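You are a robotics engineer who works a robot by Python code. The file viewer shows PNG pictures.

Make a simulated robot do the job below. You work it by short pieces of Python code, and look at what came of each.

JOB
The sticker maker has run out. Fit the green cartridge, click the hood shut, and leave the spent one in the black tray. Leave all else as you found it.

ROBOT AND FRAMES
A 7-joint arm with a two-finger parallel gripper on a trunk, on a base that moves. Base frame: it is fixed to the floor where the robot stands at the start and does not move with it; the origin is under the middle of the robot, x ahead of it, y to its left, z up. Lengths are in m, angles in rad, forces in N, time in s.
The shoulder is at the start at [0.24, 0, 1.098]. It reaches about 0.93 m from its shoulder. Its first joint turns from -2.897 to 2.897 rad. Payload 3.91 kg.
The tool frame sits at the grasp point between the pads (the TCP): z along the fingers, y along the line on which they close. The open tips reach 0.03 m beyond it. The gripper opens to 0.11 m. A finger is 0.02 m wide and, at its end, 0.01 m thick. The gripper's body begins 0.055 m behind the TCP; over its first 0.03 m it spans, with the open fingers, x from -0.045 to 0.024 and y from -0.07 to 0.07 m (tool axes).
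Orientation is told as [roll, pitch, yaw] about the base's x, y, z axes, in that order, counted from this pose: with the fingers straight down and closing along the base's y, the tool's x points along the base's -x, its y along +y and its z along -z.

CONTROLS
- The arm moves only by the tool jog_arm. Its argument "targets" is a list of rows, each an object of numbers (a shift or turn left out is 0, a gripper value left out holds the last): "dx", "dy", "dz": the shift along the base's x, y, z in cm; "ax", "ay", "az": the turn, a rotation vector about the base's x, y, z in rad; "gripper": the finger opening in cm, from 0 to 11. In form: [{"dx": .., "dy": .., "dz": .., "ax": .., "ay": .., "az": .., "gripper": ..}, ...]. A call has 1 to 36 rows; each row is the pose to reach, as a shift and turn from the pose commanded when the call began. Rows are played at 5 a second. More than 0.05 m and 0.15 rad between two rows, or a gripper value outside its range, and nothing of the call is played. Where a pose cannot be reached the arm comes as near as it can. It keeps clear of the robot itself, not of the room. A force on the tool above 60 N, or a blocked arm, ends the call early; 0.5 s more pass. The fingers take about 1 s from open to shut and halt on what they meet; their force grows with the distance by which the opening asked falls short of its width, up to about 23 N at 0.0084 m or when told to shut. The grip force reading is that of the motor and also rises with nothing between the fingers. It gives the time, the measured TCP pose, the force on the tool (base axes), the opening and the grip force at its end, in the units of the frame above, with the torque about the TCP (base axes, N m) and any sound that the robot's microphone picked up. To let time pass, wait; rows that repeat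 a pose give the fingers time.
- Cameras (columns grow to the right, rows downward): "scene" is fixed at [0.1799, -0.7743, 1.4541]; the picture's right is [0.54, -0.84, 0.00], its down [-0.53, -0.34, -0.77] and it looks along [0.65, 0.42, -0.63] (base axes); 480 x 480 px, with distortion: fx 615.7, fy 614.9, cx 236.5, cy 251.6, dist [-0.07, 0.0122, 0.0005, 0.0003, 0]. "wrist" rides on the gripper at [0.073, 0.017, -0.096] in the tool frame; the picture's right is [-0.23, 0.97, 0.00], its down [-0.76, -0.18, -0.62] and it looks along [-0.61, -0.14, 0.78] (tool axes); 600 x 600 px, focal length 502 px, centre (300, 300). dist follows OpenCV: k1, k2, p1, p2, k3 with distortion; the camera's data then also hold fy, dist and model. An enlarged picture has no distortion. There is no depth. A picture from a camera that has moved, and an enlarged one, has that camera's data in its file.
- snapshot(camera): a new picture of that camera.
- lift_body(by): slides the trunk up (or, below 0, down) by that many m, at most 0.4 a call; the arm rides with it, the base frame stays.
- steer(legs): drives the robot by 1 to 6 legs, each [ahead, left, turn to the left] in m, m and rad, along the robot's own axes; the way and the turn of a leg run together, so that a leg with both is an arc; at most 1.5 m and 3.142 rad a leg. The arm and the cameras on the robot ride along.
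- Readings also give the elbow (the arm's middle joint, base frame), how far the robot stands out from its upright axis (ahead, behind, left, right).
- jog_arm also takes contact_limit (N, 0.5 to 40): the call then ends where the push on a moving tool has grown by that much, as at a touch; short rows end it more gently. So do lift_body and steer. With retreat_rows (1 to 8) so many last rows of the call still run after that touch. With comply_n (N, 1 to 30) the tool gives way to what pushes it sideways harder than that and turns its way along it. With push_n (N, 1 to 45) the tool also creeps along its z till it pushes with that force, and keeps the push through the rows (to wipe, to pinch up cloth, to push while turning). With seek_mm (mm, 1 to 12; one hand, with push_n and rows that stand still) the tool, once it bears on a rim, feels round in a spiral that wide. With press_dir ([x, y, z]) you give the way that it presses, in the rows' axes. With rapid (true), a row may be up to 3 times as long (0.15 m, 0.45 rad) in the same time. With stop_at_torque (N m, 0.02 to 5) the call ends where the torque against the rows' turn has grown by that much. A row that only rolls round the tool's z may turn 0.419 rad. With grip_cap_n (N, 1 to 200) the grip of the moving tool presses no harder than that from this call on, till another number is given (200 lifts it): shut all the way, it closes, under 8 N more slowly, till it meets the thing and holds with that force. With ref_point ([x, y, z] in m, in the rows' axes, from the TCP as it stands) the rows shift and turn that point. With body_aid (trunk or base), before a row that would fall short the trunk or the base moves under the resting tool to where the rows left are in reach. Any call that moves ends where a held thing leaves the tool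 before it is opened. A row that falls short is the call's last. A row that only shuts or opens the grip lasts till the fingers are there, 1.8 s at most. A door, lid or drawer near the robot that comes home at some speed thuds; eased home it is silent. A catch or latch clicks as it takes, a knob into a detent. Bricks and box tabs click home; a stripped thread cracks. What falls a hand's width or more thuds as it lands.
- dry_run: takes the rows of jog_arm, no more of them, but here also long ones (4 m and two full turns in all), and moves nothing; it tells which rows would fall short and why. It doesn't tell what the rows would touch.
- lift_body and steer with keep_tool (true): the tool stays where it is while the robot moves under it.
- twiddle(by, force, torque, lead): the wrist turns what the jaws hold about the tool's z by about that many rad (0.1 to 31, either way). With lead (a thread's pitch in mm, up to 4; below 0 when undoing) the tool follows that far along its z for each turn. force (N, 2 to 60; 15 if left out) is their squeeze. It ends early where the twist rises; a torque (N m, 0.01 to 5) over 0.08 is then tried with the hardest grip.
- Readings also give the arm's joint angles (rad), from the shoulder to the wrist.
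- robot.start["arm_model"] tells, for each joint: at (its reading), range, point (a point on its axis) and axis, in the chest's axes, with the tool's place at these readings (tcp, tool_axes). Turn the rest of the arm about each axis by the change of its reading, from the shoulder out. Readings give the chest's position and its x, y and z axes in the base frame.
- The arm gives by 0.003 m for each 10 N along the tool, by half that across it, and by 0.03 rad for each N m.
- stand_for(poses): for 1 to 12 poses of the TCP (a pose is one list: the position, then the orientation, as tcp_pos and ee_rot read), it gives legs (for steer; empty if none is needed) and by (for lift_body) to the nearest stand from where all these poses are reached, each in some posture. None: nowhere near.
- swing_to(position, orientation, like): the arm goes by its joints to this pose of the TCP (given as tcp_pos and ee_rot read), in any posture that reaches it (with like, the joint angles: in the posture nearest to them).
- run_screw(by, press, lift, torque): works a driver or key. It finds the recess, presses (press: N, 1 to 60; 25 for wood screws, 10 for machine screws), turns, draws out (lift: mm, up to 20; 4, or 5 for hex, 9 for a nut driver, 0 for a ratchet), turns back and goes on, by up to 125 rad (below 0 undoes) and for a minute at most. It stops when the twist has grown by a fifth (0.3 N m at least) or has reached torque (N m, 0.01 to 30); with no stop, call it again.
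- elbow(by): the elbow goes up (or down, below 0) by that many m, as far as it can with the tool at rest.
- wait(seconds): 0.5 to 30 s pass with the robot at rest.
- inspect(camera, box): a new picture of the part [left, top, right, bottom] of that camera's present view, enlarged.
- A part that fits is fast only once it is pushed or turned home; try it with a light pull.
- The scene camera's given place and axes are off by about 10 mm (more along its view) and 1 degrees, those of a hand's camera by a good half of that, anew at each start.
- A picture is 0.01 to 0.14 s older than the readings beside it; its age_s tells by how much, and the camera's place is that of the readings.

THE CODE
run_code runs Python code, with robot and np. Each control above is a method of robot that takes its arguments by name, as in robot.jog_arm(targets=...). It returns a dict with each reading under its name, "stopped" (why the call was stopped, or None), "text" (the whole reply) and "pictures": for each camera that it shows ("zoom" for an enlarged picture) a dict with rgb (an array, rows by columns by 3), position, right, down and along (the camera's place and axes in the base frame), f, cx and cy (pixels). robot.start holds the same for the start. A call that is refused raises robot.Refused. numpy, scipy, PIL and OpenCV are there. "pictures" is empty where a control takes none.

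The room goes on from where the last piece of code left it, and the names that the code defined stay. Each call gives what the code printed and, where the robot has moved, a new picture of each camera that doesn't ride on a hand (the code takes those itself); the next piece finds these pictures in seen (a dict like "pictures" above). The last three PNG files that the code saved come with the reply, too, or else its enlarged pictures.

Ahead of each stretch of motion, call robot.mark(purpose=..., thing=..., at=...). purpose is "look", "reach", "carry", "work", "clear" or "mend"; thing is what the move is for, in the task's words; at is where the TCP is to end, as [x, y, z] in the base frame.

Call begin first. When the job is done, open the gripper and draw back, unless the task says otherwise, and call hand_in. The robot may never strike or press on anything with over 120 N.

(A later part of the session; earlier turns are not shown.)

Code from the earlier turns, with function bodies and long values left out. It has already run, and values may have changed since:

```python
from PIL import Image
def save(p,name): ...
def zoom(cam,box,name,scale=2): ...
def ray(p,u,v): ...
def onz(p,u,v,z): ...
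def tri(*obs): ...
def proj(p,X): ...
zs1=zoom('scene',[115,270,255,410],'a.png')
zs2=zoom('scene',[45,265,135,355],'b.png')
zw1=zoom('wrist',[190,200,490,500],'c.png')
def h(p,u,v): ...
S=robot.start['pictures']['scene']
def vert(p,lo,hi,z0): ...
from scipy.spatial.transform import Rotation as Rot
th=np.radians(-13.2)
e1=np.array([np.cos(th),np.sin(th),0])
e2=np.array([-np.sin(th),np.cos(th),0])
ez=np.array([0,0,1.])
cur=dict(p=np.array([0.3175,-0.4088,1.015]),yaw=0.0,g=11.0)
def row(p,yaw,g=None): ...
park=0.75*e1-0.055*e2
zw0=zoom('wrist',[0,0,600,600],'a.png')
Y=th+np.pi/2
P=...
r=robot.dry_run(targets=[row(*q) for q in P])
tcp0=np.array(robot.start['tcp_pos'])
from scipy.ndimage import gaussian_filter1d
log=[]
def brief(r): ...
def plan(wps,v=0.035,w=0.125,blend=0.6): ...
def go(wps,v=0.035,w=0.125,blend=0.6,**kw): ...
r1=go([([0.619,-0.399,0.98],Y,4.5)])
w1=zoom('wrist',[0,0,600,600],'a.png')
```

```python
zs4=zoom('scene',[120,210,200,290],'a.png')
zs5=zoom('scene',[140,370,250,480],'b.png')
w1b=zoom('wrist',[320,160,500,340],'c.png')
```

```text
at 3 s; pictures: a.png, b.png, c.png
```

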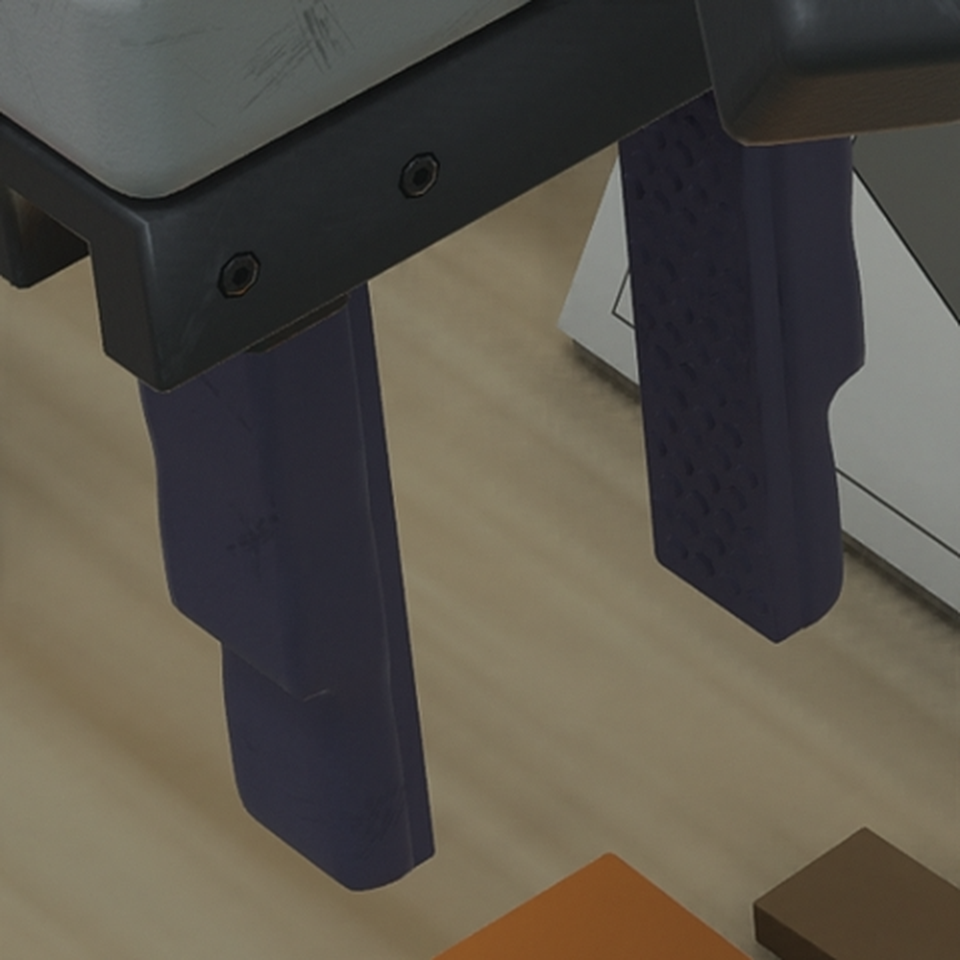

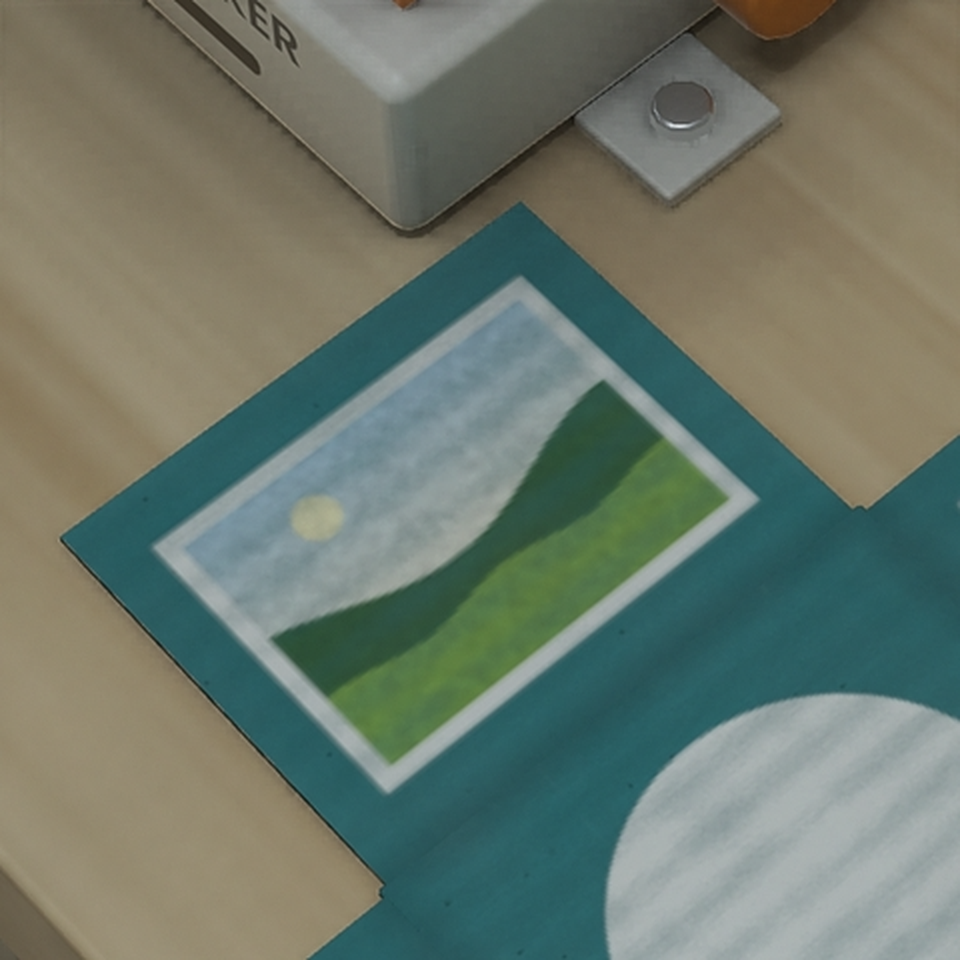

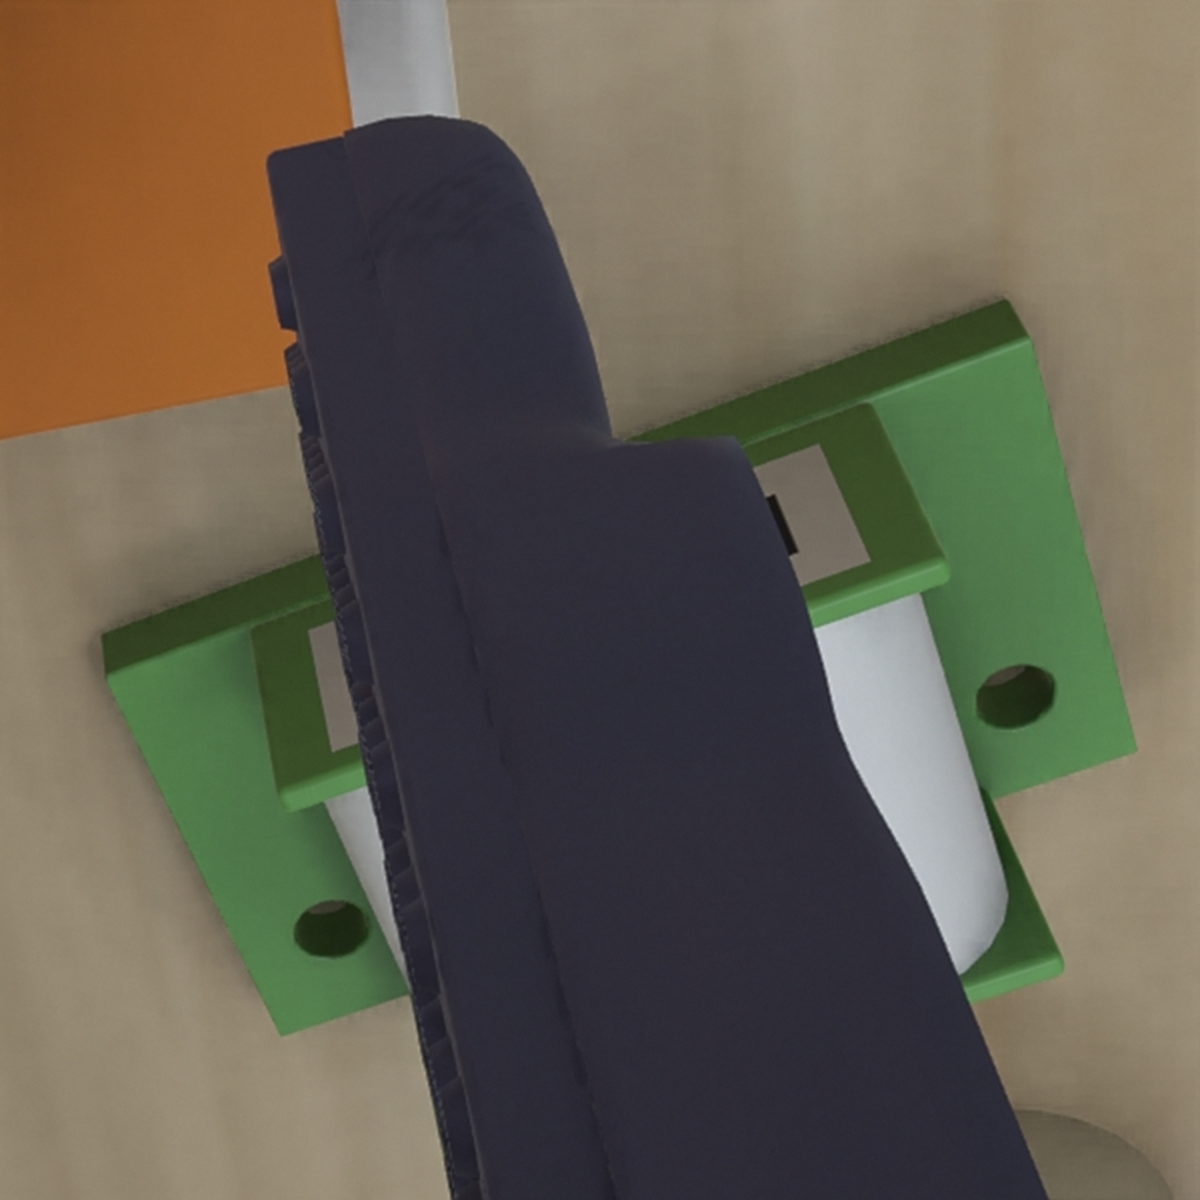

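```python
from scipy.optimize import least_squares
R0=np.diag([-1.,1,-1])
def toolR(r): return Rot.from_euler('xyz',r['ee_rot']).as_matrix()@R0
reads={'w0':robot.start,'w1':r1}
OBS=[] # (name, view, pic, u, v) in doubled px
def ob(name,*lst):
    for view,p,u,v in lst: OBS.append((name,view,p,(u+.5)/2,(v+.5)/2))
ob('c1',('s',zs5,521,201),('w0',zw1,429,699))
ob('c2',('s',zs5,61,538),('w0',zw1,442,410))
ob('c3',('s',zs5,317,517),('w0',zw1,330,514))
ob('c4',('s',zs5,388,795),('w0',zw1,130,435))
ob('c5',('s',zs5,760,499),('w0',zw1,149,668))
ob('s1',('s',zs1,180,560),('w0',zw1,884,688))
ob('s2',('s',zs1,368,735),('w0',zw1,614,685))
ob('h3',('s',zs1,387,76),('w1',w1,474,482))
ob('st1',('s',zs1,605,154),('w1',w1,304,423))
ob('st2',('s',zs1,869,331),('w1',w1,168,158))
ob('g1',('s',zs2,366,838),('w1',w1b,1030,338),('w0',zw0,1018,652))
ob('g2',('s',zs2,836,433),('w1',w1b,107,677))
ob('g3',('s',zs2,570,291),('w1',w1b,282,1036))
ob('g4',('s',zs2,92,680),('w1',w1b,1138,750))
ob('gh1',('s',zs2,206,670),('w1',w1b,1015,696))
ob('gl1',('s',zs2,448,613),('w1',w1b,871,561))
ob('gl2',('s',zs2,472,717),('w1',w1b,819,445))
ob('gl3',('s',zs2,712,392),('w1',w1b,332,751))
ob('gl4',('s',zs2,731,495),('w1',w1b,308,629))
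FO=[] # (pose, view, pic, sx, sy, u, v)
def fo(pose,view,p,sx,sy,u,v): FO.append((pose,view,p,sx,sy,(u+.5)/2,(v+.5)/2))
fo('w0','w0',zw0,1,-1,211,479);fo('w0','w0',zw0,-1,-1,265,573);fo('w0','w0',zw0,1,1,959,314);fo('w0','w0',zw0,-1,1,961,438)
fo('w1','w1',w1,1,-1,414,434);fo('w1','w1',w1,-1,-1,456,540);fo('w1','w1',w1b,1,1,266,153)
fo('w1','s',zs4,1,-1,778,644);fo('w1','s',zs4,-1,-1,655,560);fo('w1','s',zs4,1,1,435,855)
def corr(p,c,n=None):
    M=np.array([p['right'],p['down'],p['along']]).T
    U,_,Vt=np.linalg.svd(M);M=U@Vt
    q=dict(p);q['position']=np.array(p['position'])+M@c[:3];M=M@Rot.from_rotvec(c[3:]).as_matrix()
    if n is not None: q['position']=q['position']+n[:3];M=Rot.from_rotvec(n[3:]).as_matrix()@M
    q['right'],q['down'],q['along']=M.T;return q
LEVEL=[['g1','g2','g3','g4','gh1'],['st1','st2'],['gl1','gl3'],['gl2','gl4']]
def BA(verbose=True):
    global cal,PTS
    names=sorted({o[0] for o in OBS});views=sorted(reads)
    X0=np.array([tri(*[(o[2],o[3],o[4]) for o in OBS if o[0]==n])[0] for n in names])
    def un(x):
        k=15+6*len(views)
        return x[:6],x[6:12],x[12:15],dict(zip(views,x[15:k].reshape(-1,6))),dict(zip(names,x[k:].reshape(-1,3)))
    def res(x):
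        cs,cw,f,N,Pt=un(x);R=[]
        for n,view,p,u,v in OBS:
            q=corr(p,cs) if view=='s' else corr(p,cw,N[view])
            R+=list((proj(q,Pt[n])-[u,v])/p['f']*np.linalg.norm(Pt[n]-q['position'])/0.0003)
        for pose,view,p,sx,sy,u,v in FO:
            r=reads[pose];X=np.array(r['tcp_pos'])+toolR(r)@[sx*(0.0095+f[0]),sy*(r['gripper_width']/2+f[1]),0.03+f[2]]
            if view=='s': q=corr(p,cs);X=X+N[pose][:3]
            else: q=corr(p,cw)
            R+=list((proj(q,X)-[u,v])/p['f']*np.linalg.norm(X-q['position'])/0.0004)
        for L in LEVEL:
            z=np.array([Pt[n][2] for n in L]);R+=list((z-z.mean())/0.0002)
        R+=list(cs/[.01,.01,.015,.017,.017,.017])+list(cw/[.005,.005,.007,.01,.01,.01])+list(f/[.001,.0007,.001])
        for v in views:R+=list(N[v]/[.0005,.0005,.0005,.001,.001,.001])
        return np.array(R)
    s=least_squares(res,np.r_[np.zeros(15+6*len(views)),X0.ravel()],x_scale=0.001)
    cs,cw,f,N,PTS=un(s.x);cal=dict(s=cs,w=cw,N=N)
    sd=np.sqrt(np.diag(np.linalg.inv(s.jac.T@s.jac)))
    print('cost',s.cost,len(s.fun),'max',abs(s.fun).max(),abs(s.fun).argmax());print('scene',cs,sd[:6]);print('wrist',cw,sd[6:12]);print('finger',f,sd[12:15]);print(N)
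    if verbose:
        for n in names:print(n,PTS[n])
BA()
def hs(p,u,v): return (corr(p,cal['s']),(u+.5)/2,(v+.5)/2)
def hw(p,u,v,view=None): return (corr(p,cal['w'],cal['N'].get(view)),(u+.5)/2,(v+.5)/2)
zh=PTS['h3'][2]
C=np.array([onz(*hs(zs1,*q),zh) for q in [(474,541),(747,356),(387,76),(117,242)]]);print(C,C.mean(0))
for i in range(4):
    d=C[(i+1)%4]-C[i];print(np.linalg.norm(d),np.degrees(np.arctan2(d[1],d[0])))
for a,b in [((306,0),(474,482)),((697,0),(745,355)),((474,482),(726,436))]:
    A=onz(*hw(w1,*a,'w1'),zh);B=onz(*hw(w1,*b,'w1'),zh);d=B-A;print(A,B,np.degrees(np.arctan2(d[1],d[0])),A@e1,B@e1,A@e2,B@e2)
```

```text
cost 28.410978297551573 136 max 3.505143313715978 91
scene [ 0.0002 -0.0005  0.0039 -0.0093  0.0121  0.0117] [0.003  0.0034 0.0033 0.0042 0.0039 0.0033]
wrist [ 0.004  -0.0006 -0.0074 -0.0079 -0.0031  0.0042] [0.0006 0.0008 0.0011 0.0034 0.0032 0.0027]
finger [0.0004 0.0008 0.0001] [0.0002 0.0002 0.001 ]
{'w0': array([-0.    , -0.0003, -0.0001, -0.0003,  0.0001, -0.0004]), 'w1': array([ 0.    ,  0.0003,  0.0001,  0.0004, -0.0002,  0.0001])}
c1 [ 0.5773 -0.4704  0.7993]
c2 [ 0.4943 -0.4476  0.799 ]
c3 [ 0.5158 -0.4772  0.7999]
c4 [ 0.4853 -0.5115  0.7997]
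c5 [ 0.5517 -0.5297  0.8   ]
g1 [ 0.5532 -0.2839  0.8068]
g2 [ 0.6447 -0.2877  0.8068]
g3 [ 0.647  -0.2361  0.8068]
g4 [ 0.5551 -0.2324  0.8068]
gh1 [ 0.5645 -0.2445  0.8068]
gl1 [ 0.5737 -0.2851  0.8322]
gl2 [ 0.5738 -0.285   0.812 ]
gl3 [ 0.6237 -0.2874  0.8322]
gl4 [ 0.6238 -0.2873  0.812 ]
h3 [ 0.665  -0.3668  0.8789]
s1 [ 0.5852 -0.3686  0.8108]
s2 [ 0.5699 -0.4267  0.8108]
st1 [ 0.73   -0.373   0.8076]
st2 [ 0.7141 -0.4513  0.8077]
[[ 0.5738 -0.4536  0.8789]
 [ 0.6379 -0.4707  0.8789]
 [ 0.665  -0.3668  0.8789]
 [ 0.5993 -0.3506  0.8789]] [ 0.619  -0.4104  0.8789]
0.0664017110858987 -14.902009523216938
0.10740160565661096 75.38508698002862
0.0677266069946271 166.1844366330641
0.10613223853437083 -103.90275414063281
[ 0.6397 -0.465   0.8789] [ 0.665  -0.3668  0.8789] 75.53713330554929 0.7289826676489921 0.7312175556578302 -0.306619725607446 -0.2052401307615189
[ 0.5787 -0.4342  0.8789] [ 0.5957 -0.3681  0.8789] 75.51098660854315 0.6625210401720636 0.6640577563995681 -0.29059933227740037 -0.22230485256031401
[ 0.665  -0.3668  0.8789] [ 0.607  -0.3514  0.8789] 165.12528059062038 0.7312175556578302 0.6711969721450156 -0.2052401307615189 -0.20348526726619304
at 3 s; pictures: none, as the robot has not moved
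```

```python
K=np.array([onz(*hw(w1,*q,'w1'),0.8955) for q in [(484,162),(570,145),(614,357),(546,374)]]);print(K,K.mean(0))
th=np.radians(-14.5); e1=np.array([np.cos(th),np.sin(th),0]); e2=np.array([-np.sin(th),np.cos(th),0]); Y=th+np.pi/2
H=np.array([0.6188,-0.4107,0.9125])
robot.mark(purpose='reach',thing='hood',at=list(H))
r2=go([(H+[0,0,0.03],Y),(H,Y)],v=0.02)
reads['w2']=r2
w2=zoom('wrist',[0,0,600,600],'a.png')
zs6=zoom('scene',[135,260,215,340],'b.png')
```

```text
[[ 0.6221 -0.4311  0.8955]
 [ 0.6073 -0.4268  0.8955]
 [ 0.618  -0.3876  0.8955]
 [ 0.6319 -0.3905  0.8955]] [ 0.6198 -0.409   0.8955]
{'stopped': None, 'time': 4.9, 'tcp_pos': [0.6196, -0.4121, 0.9126], 'ee_rot': [0.004, -0.002, 1.323], 'ft_force': [0.0, 0.1, -0.2], 'moment': [0.0, 0.03, -0.05], 'gripper_width': 0.0438, 'gripper_force': 0.1}
   joint angles: [0.044, 1.62, 1.574, 1.56, 1.518, 1.571, 0.218]
   joints allow a turn about the tool's z of: [2.793, -3.142]
at 5 s; pictures: scene, a.png, b.png
```

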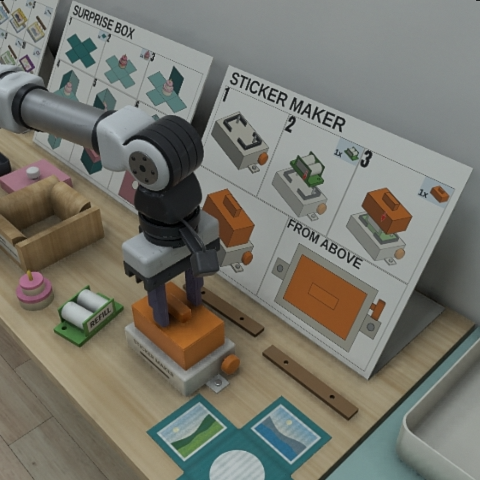

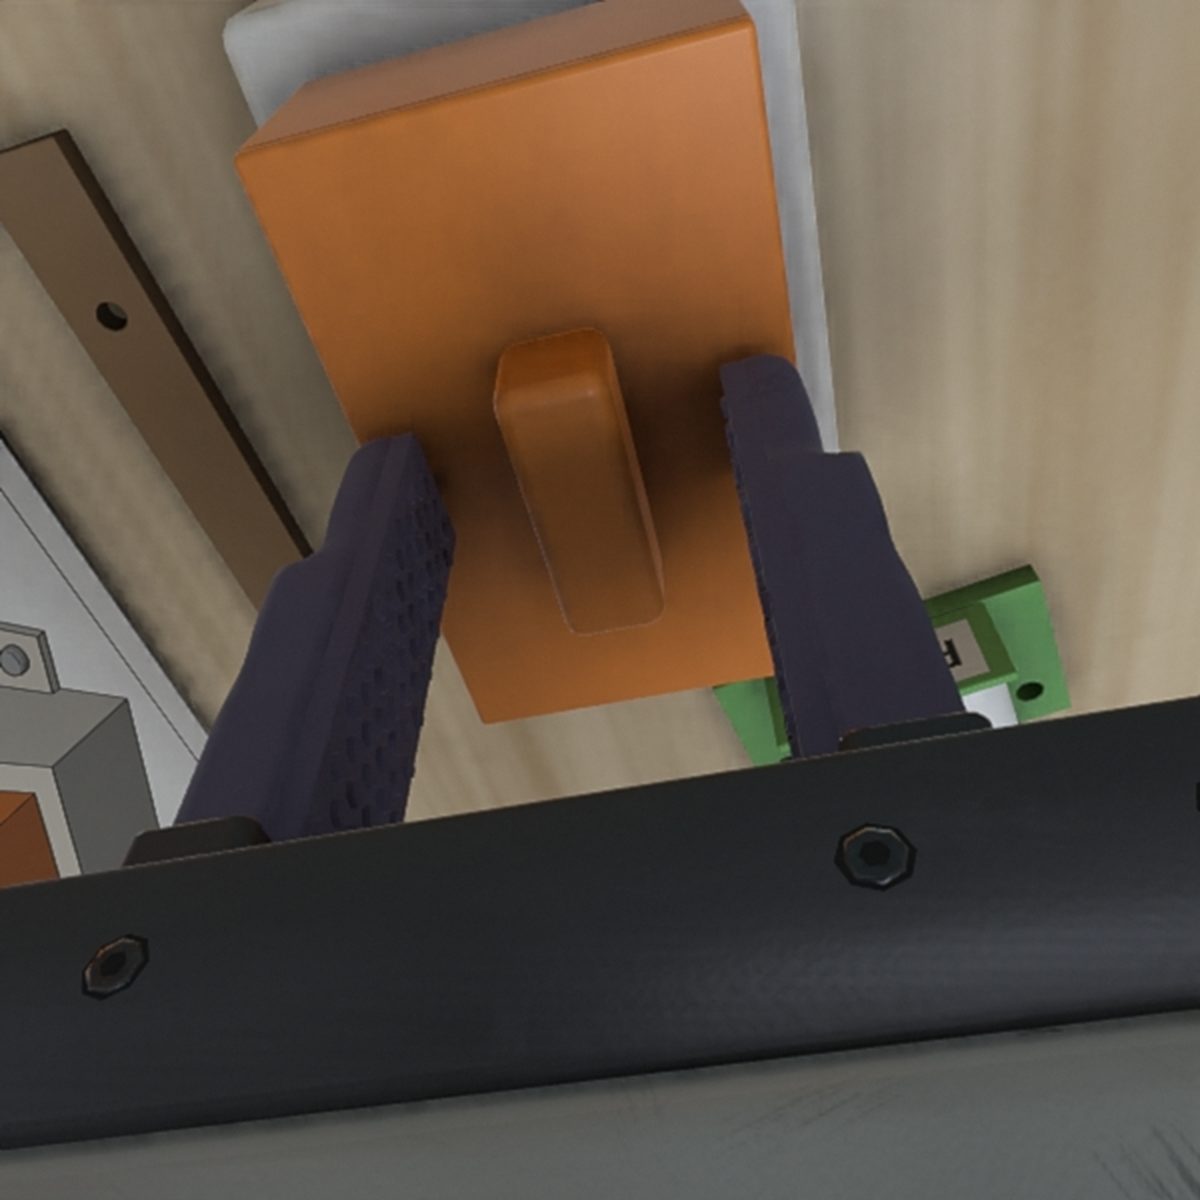

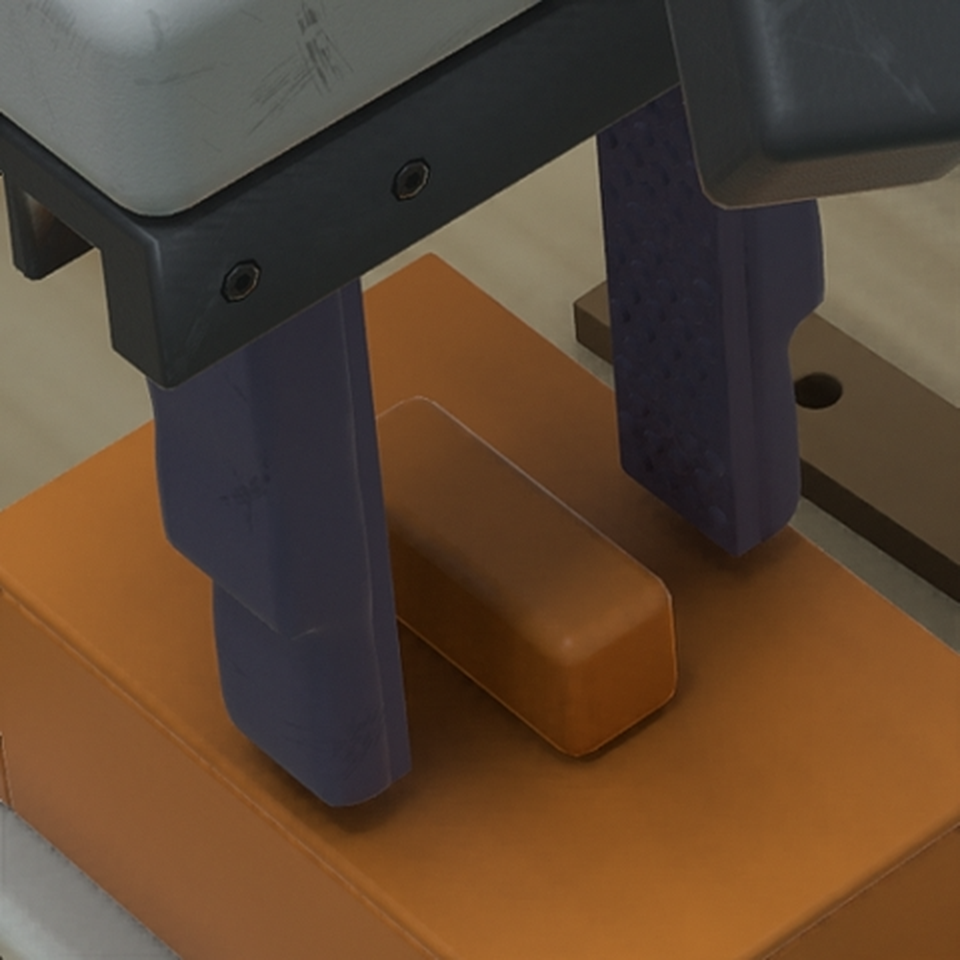

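```python
ob('h3',('w2',w2,484,724))
ob('h1',('s',zs1,473,541),('w2',w2,754,17))
ob('h2',('s',zs1,748,355),('w2',w2,234,156))
ob('st2',('w2',w2,112,316))
ob('gh1',('w2',w2,1029,691)); ob('g4',('w2',w2,1070,707)); ob('g1',('w2',w2,1040,581))
ob('hb2',('s',zs1,751,498),('w2',w2,305,83))
fo('w2','s',zs6,1,-1,738,558);fo('w2','s',zs6,-1,-1,621,468);fo('w2','s',zs6,1,1,411,769)
LEVEL.append(['h1','h2','h3'])
BA()
zh=PTS['h3'][2]
C=np.array([PTS['h1'],PTS['h2'],PTS['h3'],onz(*hs(zs1,116,242),zh)]);print(C,C.mean(0))
for i in range(4):
    d=C[(i+1)%4]-C[i];print(np.linalg.norm(d),np.degrees(np.arctan2(d[1],d[0])))
print('in tool',toolR(r2).T@((C[0]+C[2])/2-r2['tcp_pos']-cal['N']['w2'][:3]))
for k,p in [('w0',zw0),('w1',w1),('w2',w2)]:
    r=reads[k];print(toolR(r).T@(p['position']-r['tcp_pos']),toolR(r).T@p['along'],toolR(r).T@p['right'])
```

```text
cost 34.27670270711613 173 max 3.4119199968490337 101
scene [-0.001   0.0001  0.0036 -0.0089  0.0137  0.0118] [0.0026 0.003  0.003  0.0035 0.0033 0.0029]
wrist [ 0.0042 -0.0004 -0.0075 -0.0071 -0.0041  0.0039] [0.0005 0.0008 0.001  0.0029 0.0028 0.0026]
finger [0.0003 0.0009 0.0001] [0.0001 0.0002 0.001 ]
{'w0': array([-0.0001, -0.0003, -0.0001, -0.0002,  0.0001, -0.0005]), 'w1': array([-0.0001,  0.0001, -0.    ,  0.0004, -0.0002, -0.0006]), 'w2': array([0.0002, 0.0002, 0.0001, 0.0006, 0.0002, 0.0011])}
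c1 [ 0.5771 -0.4707  0.7992]
c2 [ 0.494  -0.4478  0.799 ]
c3 [ 0.5156 -0.4774  0.7999]
c4 [ 0.485  -0.5116  0.7997]
c5 [ 0.5514 -0.5299  0.8   ]
g1 [ 0.5531 -0.2841  0.8066]
g2 [ 0.6447 -0.2879  0.8066]
g3 [ 0.6471 -0.2364  0.8066]
g4 [ 0.5554 -0.2326  0.8065]
gh1 [ 0.5646 -0.2447  0.8066]
gl1 [ 0.5737 -0.2853  0.832 ]
gl2 [ 0.5739 -0.2852  0.8118]
gl3 [ 0.6237 -0.2876  0.832 ]
gl4 [ 0.6239 -0.2875  0.8118]
h1 [ 0.5734 -0.454   0.8787]
h2 [ 0.6382 -0.4708  0.8786]
h3 [ 0.6651 -0.3671  0.8786]
hb2 [ 0.6382 -0.4709  0.8386]
s1 [ 0.5852 -0.3688  0.8105]
s2 [ 0.5698 -0.4269  0.8106]
st1 [ 0.7299 -0.3734  0.8076]
st2 [ 0.7139 -0.4518  0.8077]
[[ 0.5734 -0.454   0.8787]
 [ 0.6382 -0.4708  0.8786]
 [ 0.6651 -0.3671  0.8786]
 [ 0.5991 -0.3506  0.8786]] [ 0.619  -0.4106  0.8786]
0.06694901591482139 -14.552329584371495
0.10716495811022887 75.46931713074498
0.06800347343706656 165.9736426179667
0.10654630383555748 -103.96503629217287
in tool [-0.0011  0.0007  0.0341]
[ 0.0708  0.0157 -0.0957] [-0.6063 -0.1418  0.7824] [-0.2262  0.974   0.001 ]
[ 0.0729  0.0167 -0.0951] [-0.6079 -0.1419  0.7812] [-0.2267  0.9739  0.0004]
[ 0.0732  0.0167 -0.096 ] [-0.6057 -0.1456  0.7821] [-0.2311  0.973   0.0022]
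at 5 s; pictures: none, as the robot has not moved
```

```python
def grip(g,**kw):
    r=robot.jog_arm(targets=[dict(gripper=g)],**kw);cur['g']=g;log.append(r);brief(r);return r
robot.mark(purpose='reach',thing='hood',at=list(H))
r3=grip(0)
w3=zoom('wrist',[0,0,600,600],'a.png')
if 0.010<r3['gripper_width']<0.02:
    robot.mark(purpose='work',thing='hood',at=list(H+[0,0,0.06]))
    rows=[dict(dz=z) for z in [0.15,0.35,0.6,0.9,1.3,1.9,2.7,3.7,4.8,5.6,6.0]]
    r4=robot.jog_arm(targets=rows);brief(r4)
    if r4['stopped'] is None: cur['p']=H+[0,0,0.06]
    w4=zoom('wrist',[0,0,600,600],'b.png')
    zs7=zoom('scene',[110,250,260,400],'c.png')
```

```text
{'stopped': None, 'time': 5.8, 'tcp_pos': [0.6195, -0.4121, 0.9127], 'ee_rot': [0.004, -0.002, 1.323], 'ft_force': [-0.1, 0.2, -0.5], 'moment': [0.06, -0.01, 0.02], 'gripper_width': 0.0151, 'gripper_force': 23.2}
   mean force: [0.08, -0.13, 0.36]
   joint angles: [0.044, 1.62, 1.574, 1.56, 1.518, 1.571, 0.216]
   joints allow a turn about the tool's z of: [2.793, -3.142]
{'stopped': None, 'time': 8.4, 'tcp_pos': [0.6199, -0.4111, 0.9723], 'ee_rot': [0.005, -0.003, 1.321], 'ft_force': [-0.6, 0.6, -1.6], 'moment': [0.0, 0.03, 0.03], 'gripper_width': 0.0151, 'gripper_force': 22.8}
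   joint angles: [0.045, 1.698, 1.503, 1.543, 1.442, 1.644, 0.225]
   joints allow a turn about the tool's z of: [2.793, -3.316]
   heard: pop
at 8 s; pictures: scene, a.png, b.png, c.png
```

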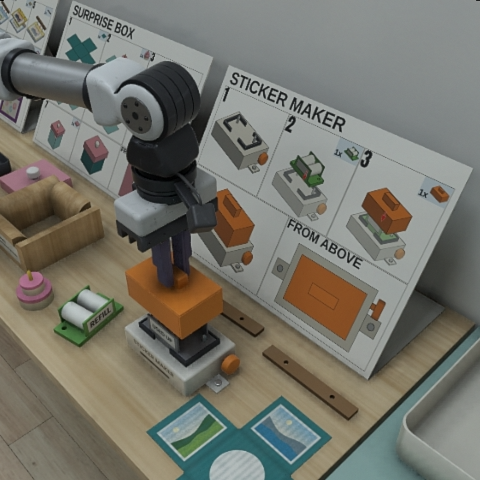

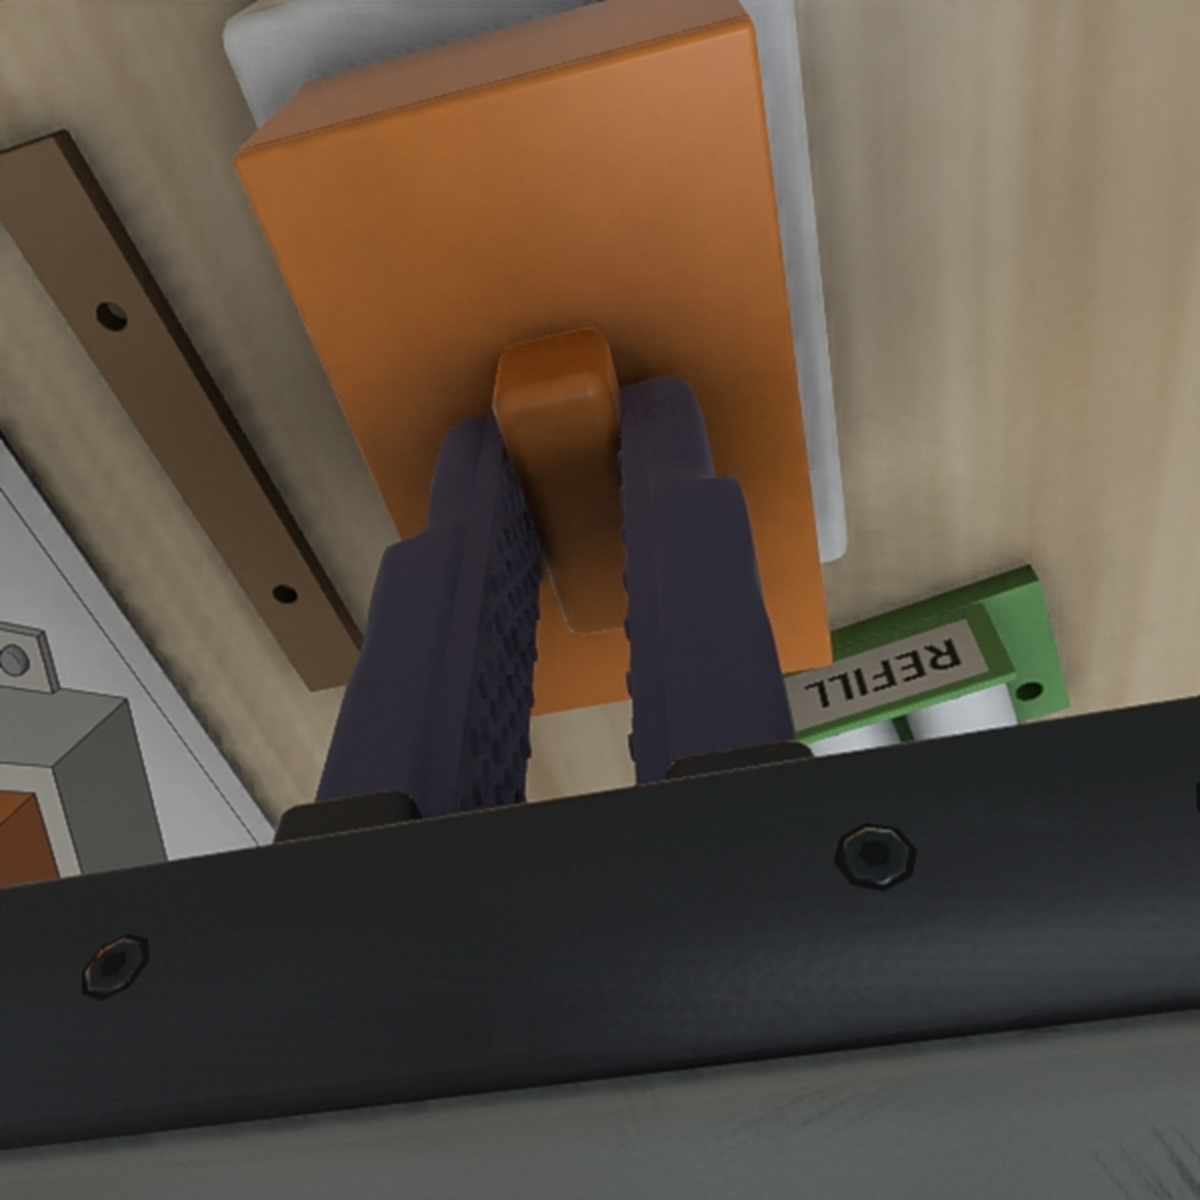

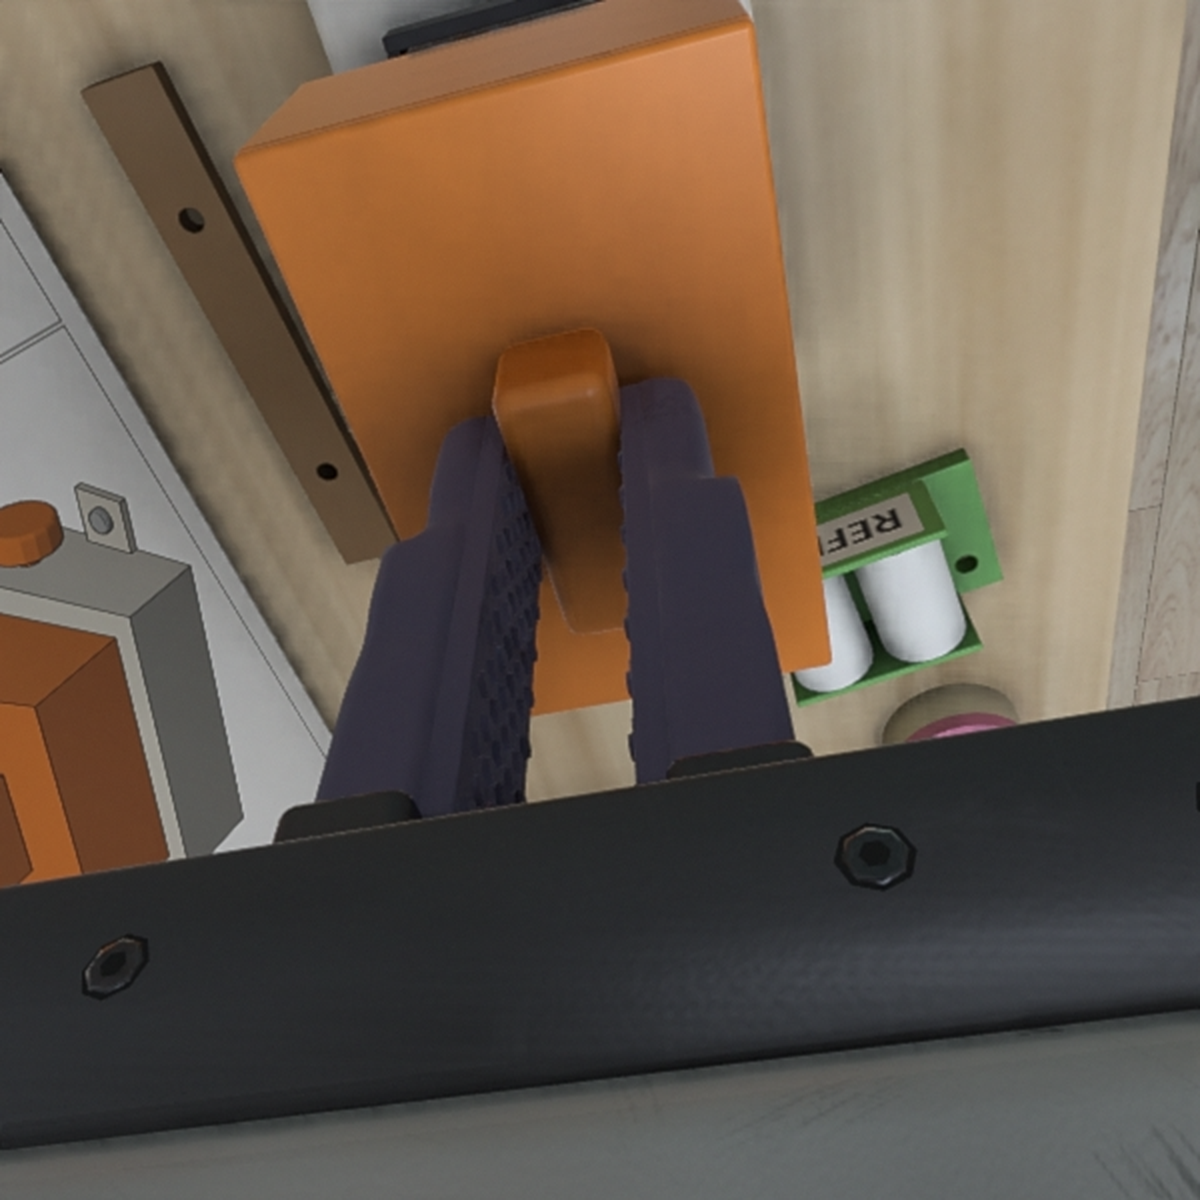

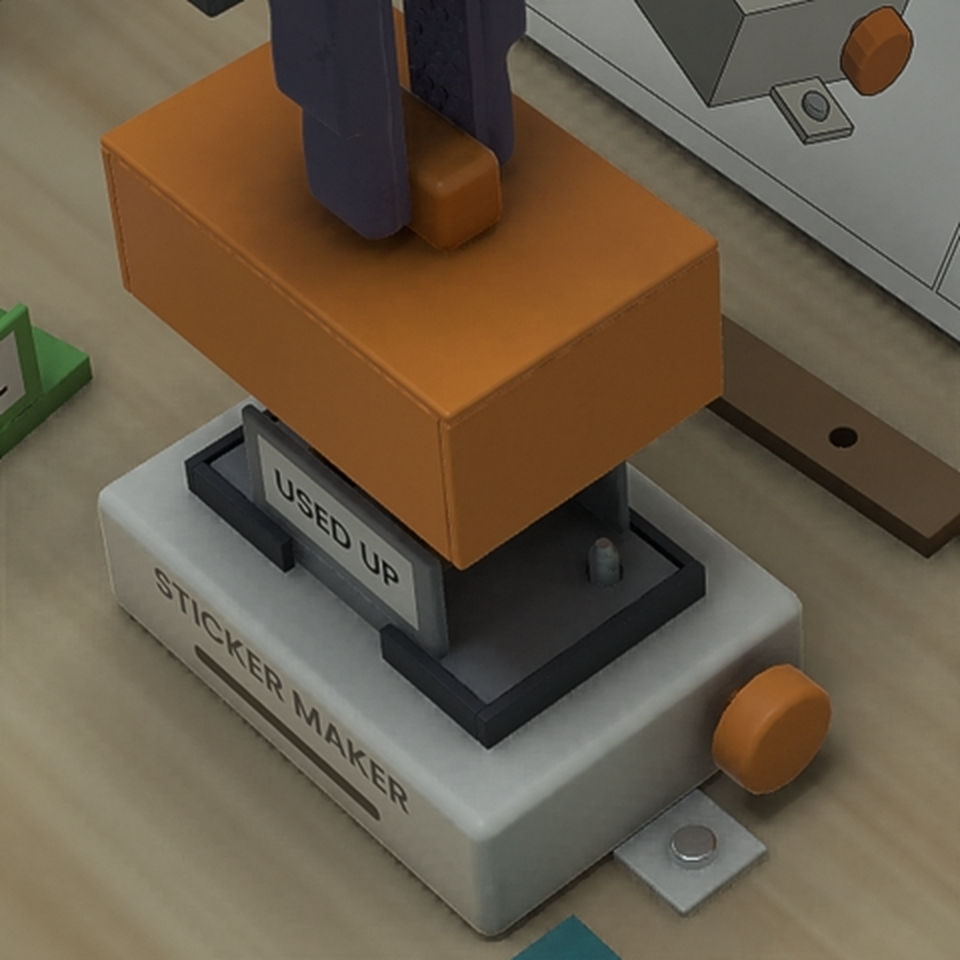

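```python
from PIL import ImageDraw
Sc=corr(S,cal['s']); zt=0.7987
def ab(X): return np.array([X@e1,X@e2,X[2]])
for n,q,z in [('tray',(8,160),zt+.025),('board R',(370,378),zt),('board L',(167,240),zt),('board2R',(155,226),zt),('board2L',(34,141),zt),('cake',(36,297),zt),('former',(105,236),zt),('former',(28,272),zt),('strip1',(184,289),zt),('strip1',(260,335),zt)]:
    X=onz(Sc,*q,z);print(n,X,ab(X))
for n in ['g1','g2','g3','g4','h3']:print(n,ab(PTS[n]))
park=0.765*e1-0.045*e2;print(park)
z=robot.inspect(camera='scene',box=[20,170,220,370])['pictures']['zoom'];im=Image.fromarray(z['rgb']).resize((960,960),Image.LANCZOS);d=ImageDraw.Draw(im)
q=[tuple(2*proj(corr(z,cal['s']),park+e1*a*0.034+e2*b*0.054+ez*zt)) for a,b in [(-1,-1),(1,-1),(1,1),(-1,1),(-1,-1)]];d.line(q,fill='red',width=2);im.save('a.png')
```

```text
tray [0.8263 0.1558 0.8237] [0.7609 0.3577 0.8237]
board R [ 0.7173 -0.65    0.7987] [ 0.8572 -0.4497  0.7987]
board L [ 0.8124 -0.2431  0.7987] [ 0.8473 -0.0319  0.7987]
board2R [ 0.8328 -0.2017  0.7987] [0.8568 0.0133 0.7987]
board2L [0.9355 0.2043 0.7987] [0.8545 0.432  0.7987]
cake [ 0.594  -0.1552  0.7987] [ 0.6139 -0.0015  0.7987]
former [ 0.7652 -0.1457  0.7987] [0.7773 0.0506 0.7987]
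former [ 0.6286 -0.1015  0.7987] [0.634  0.0591 0.7987]
strip1 [ 0.7286 -0.3381  0.7987] [ 0.7901 -0.1449  0.7987]
strip1 [ 0.7075 -0.486   0.7987] [ 0.8067 -0.2933  0.7987]
g1 [ 0.6066 -0.1366  0.8066]
g2 [ 0.6963 -0.1173  0.8066]
g3 [ 0.6857 -0.0669  0.8066]
g4 [ 0.5959 -0.0861  0.8065]
h3 [ 0.7358 -0.1888  0.8786]
[ 0.7294 -0.2351  0.    ]
at 8 s; pictures: a.png
```

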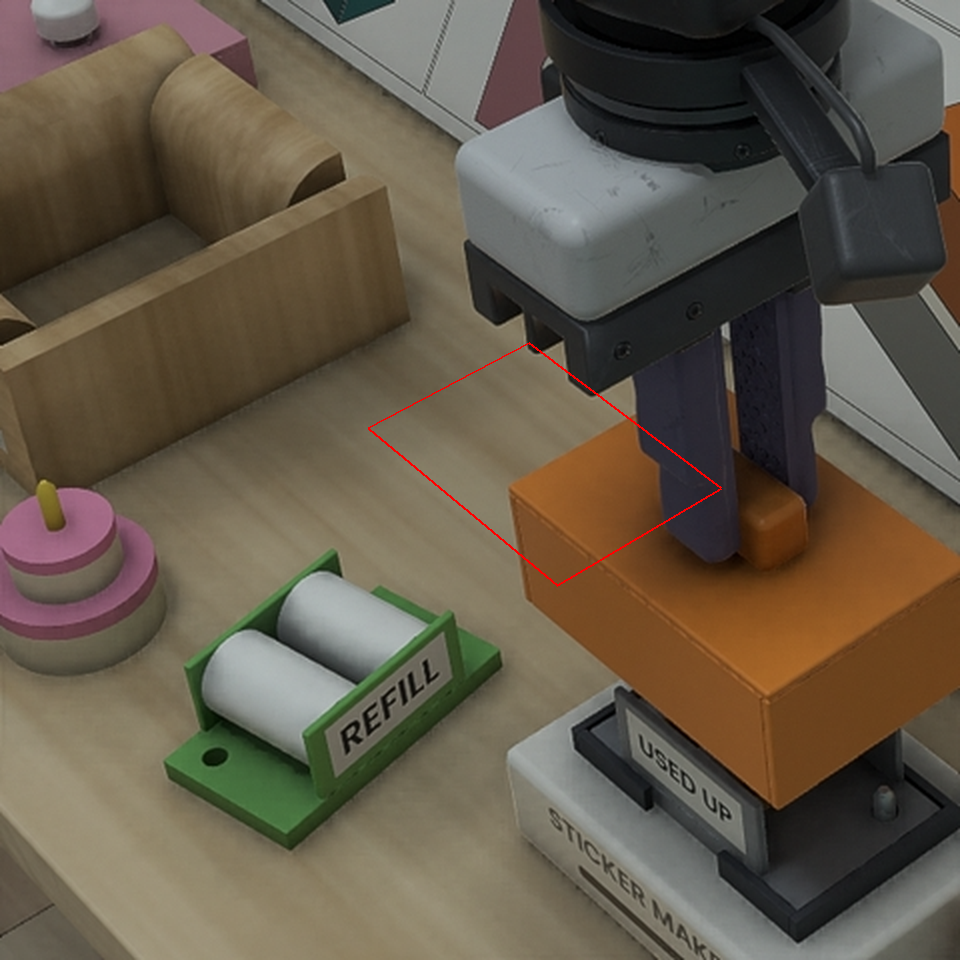

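```python
park=0.757*e1-0.045*e2
robot.mark(purpose='carry',thing='hood',at=list(park+ez*0.8727))
r5=go([(park+ez*0.965,Y),(park+ez*0.882,Y)])
r6=go([(park+ez*0.8715,Y)],v=0.004,blend=0.3,contact_limit=4)
w5=zoom('wrist',[0,0,600,600],'a.png')
zs8=zoom('scene',[90,200,210,320],'b.png')
zs9=zoom('scene',[130,285,230,385],'c.png')
```

```text
{'stopped': None, 'time': 11.0, 'tcp_pos': [0.7242, -0.2332, 0.8813], 'ee_rot': [0.005, -0.003, 1.321], 'ft_force': [-0.2, -0.3, -0.9], 'moment': [0.0, 0.04, 0.01], 'gripper_width': 0.0151, 'gripper_force': 23.4}
   joint angles: [-0.38, 1.566, 1.597, 1.662, 1.576, 1.548, 0.539]
   joints allow a turn about the tool's z of: [2.443, -3.491]
{'stopped': "stopped in row 4: the force on the tool changed by as much as was asked; the commanded pose now lies on the row's line, as far along as the tool got", 'time': 12.3, 'tcp_pos': [0.7226, -0.2332, 0.8767], 'ee_rot': [0.001, -0.001, 1.322], 'ft_force': [0.1, 0.0, 0.7], 'moment': [0.05, -0.01, -0.01], 'gripper_width': 0.0151, 'gripper_force': 22.4}
   joint angles: [-0.382, 1.559, 1.604, 1.667, 1.585, 1.539, 0.536]
   joints allow a turn about the tool's z of: [2.443, -3.491]
   stopped in row 4: the force on the tool changed by as much as was asked; the commanded pose now lies on the row's line, as far along as the tool got
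at 12 s; pictures: scene, a.png, b.png, c.png
```

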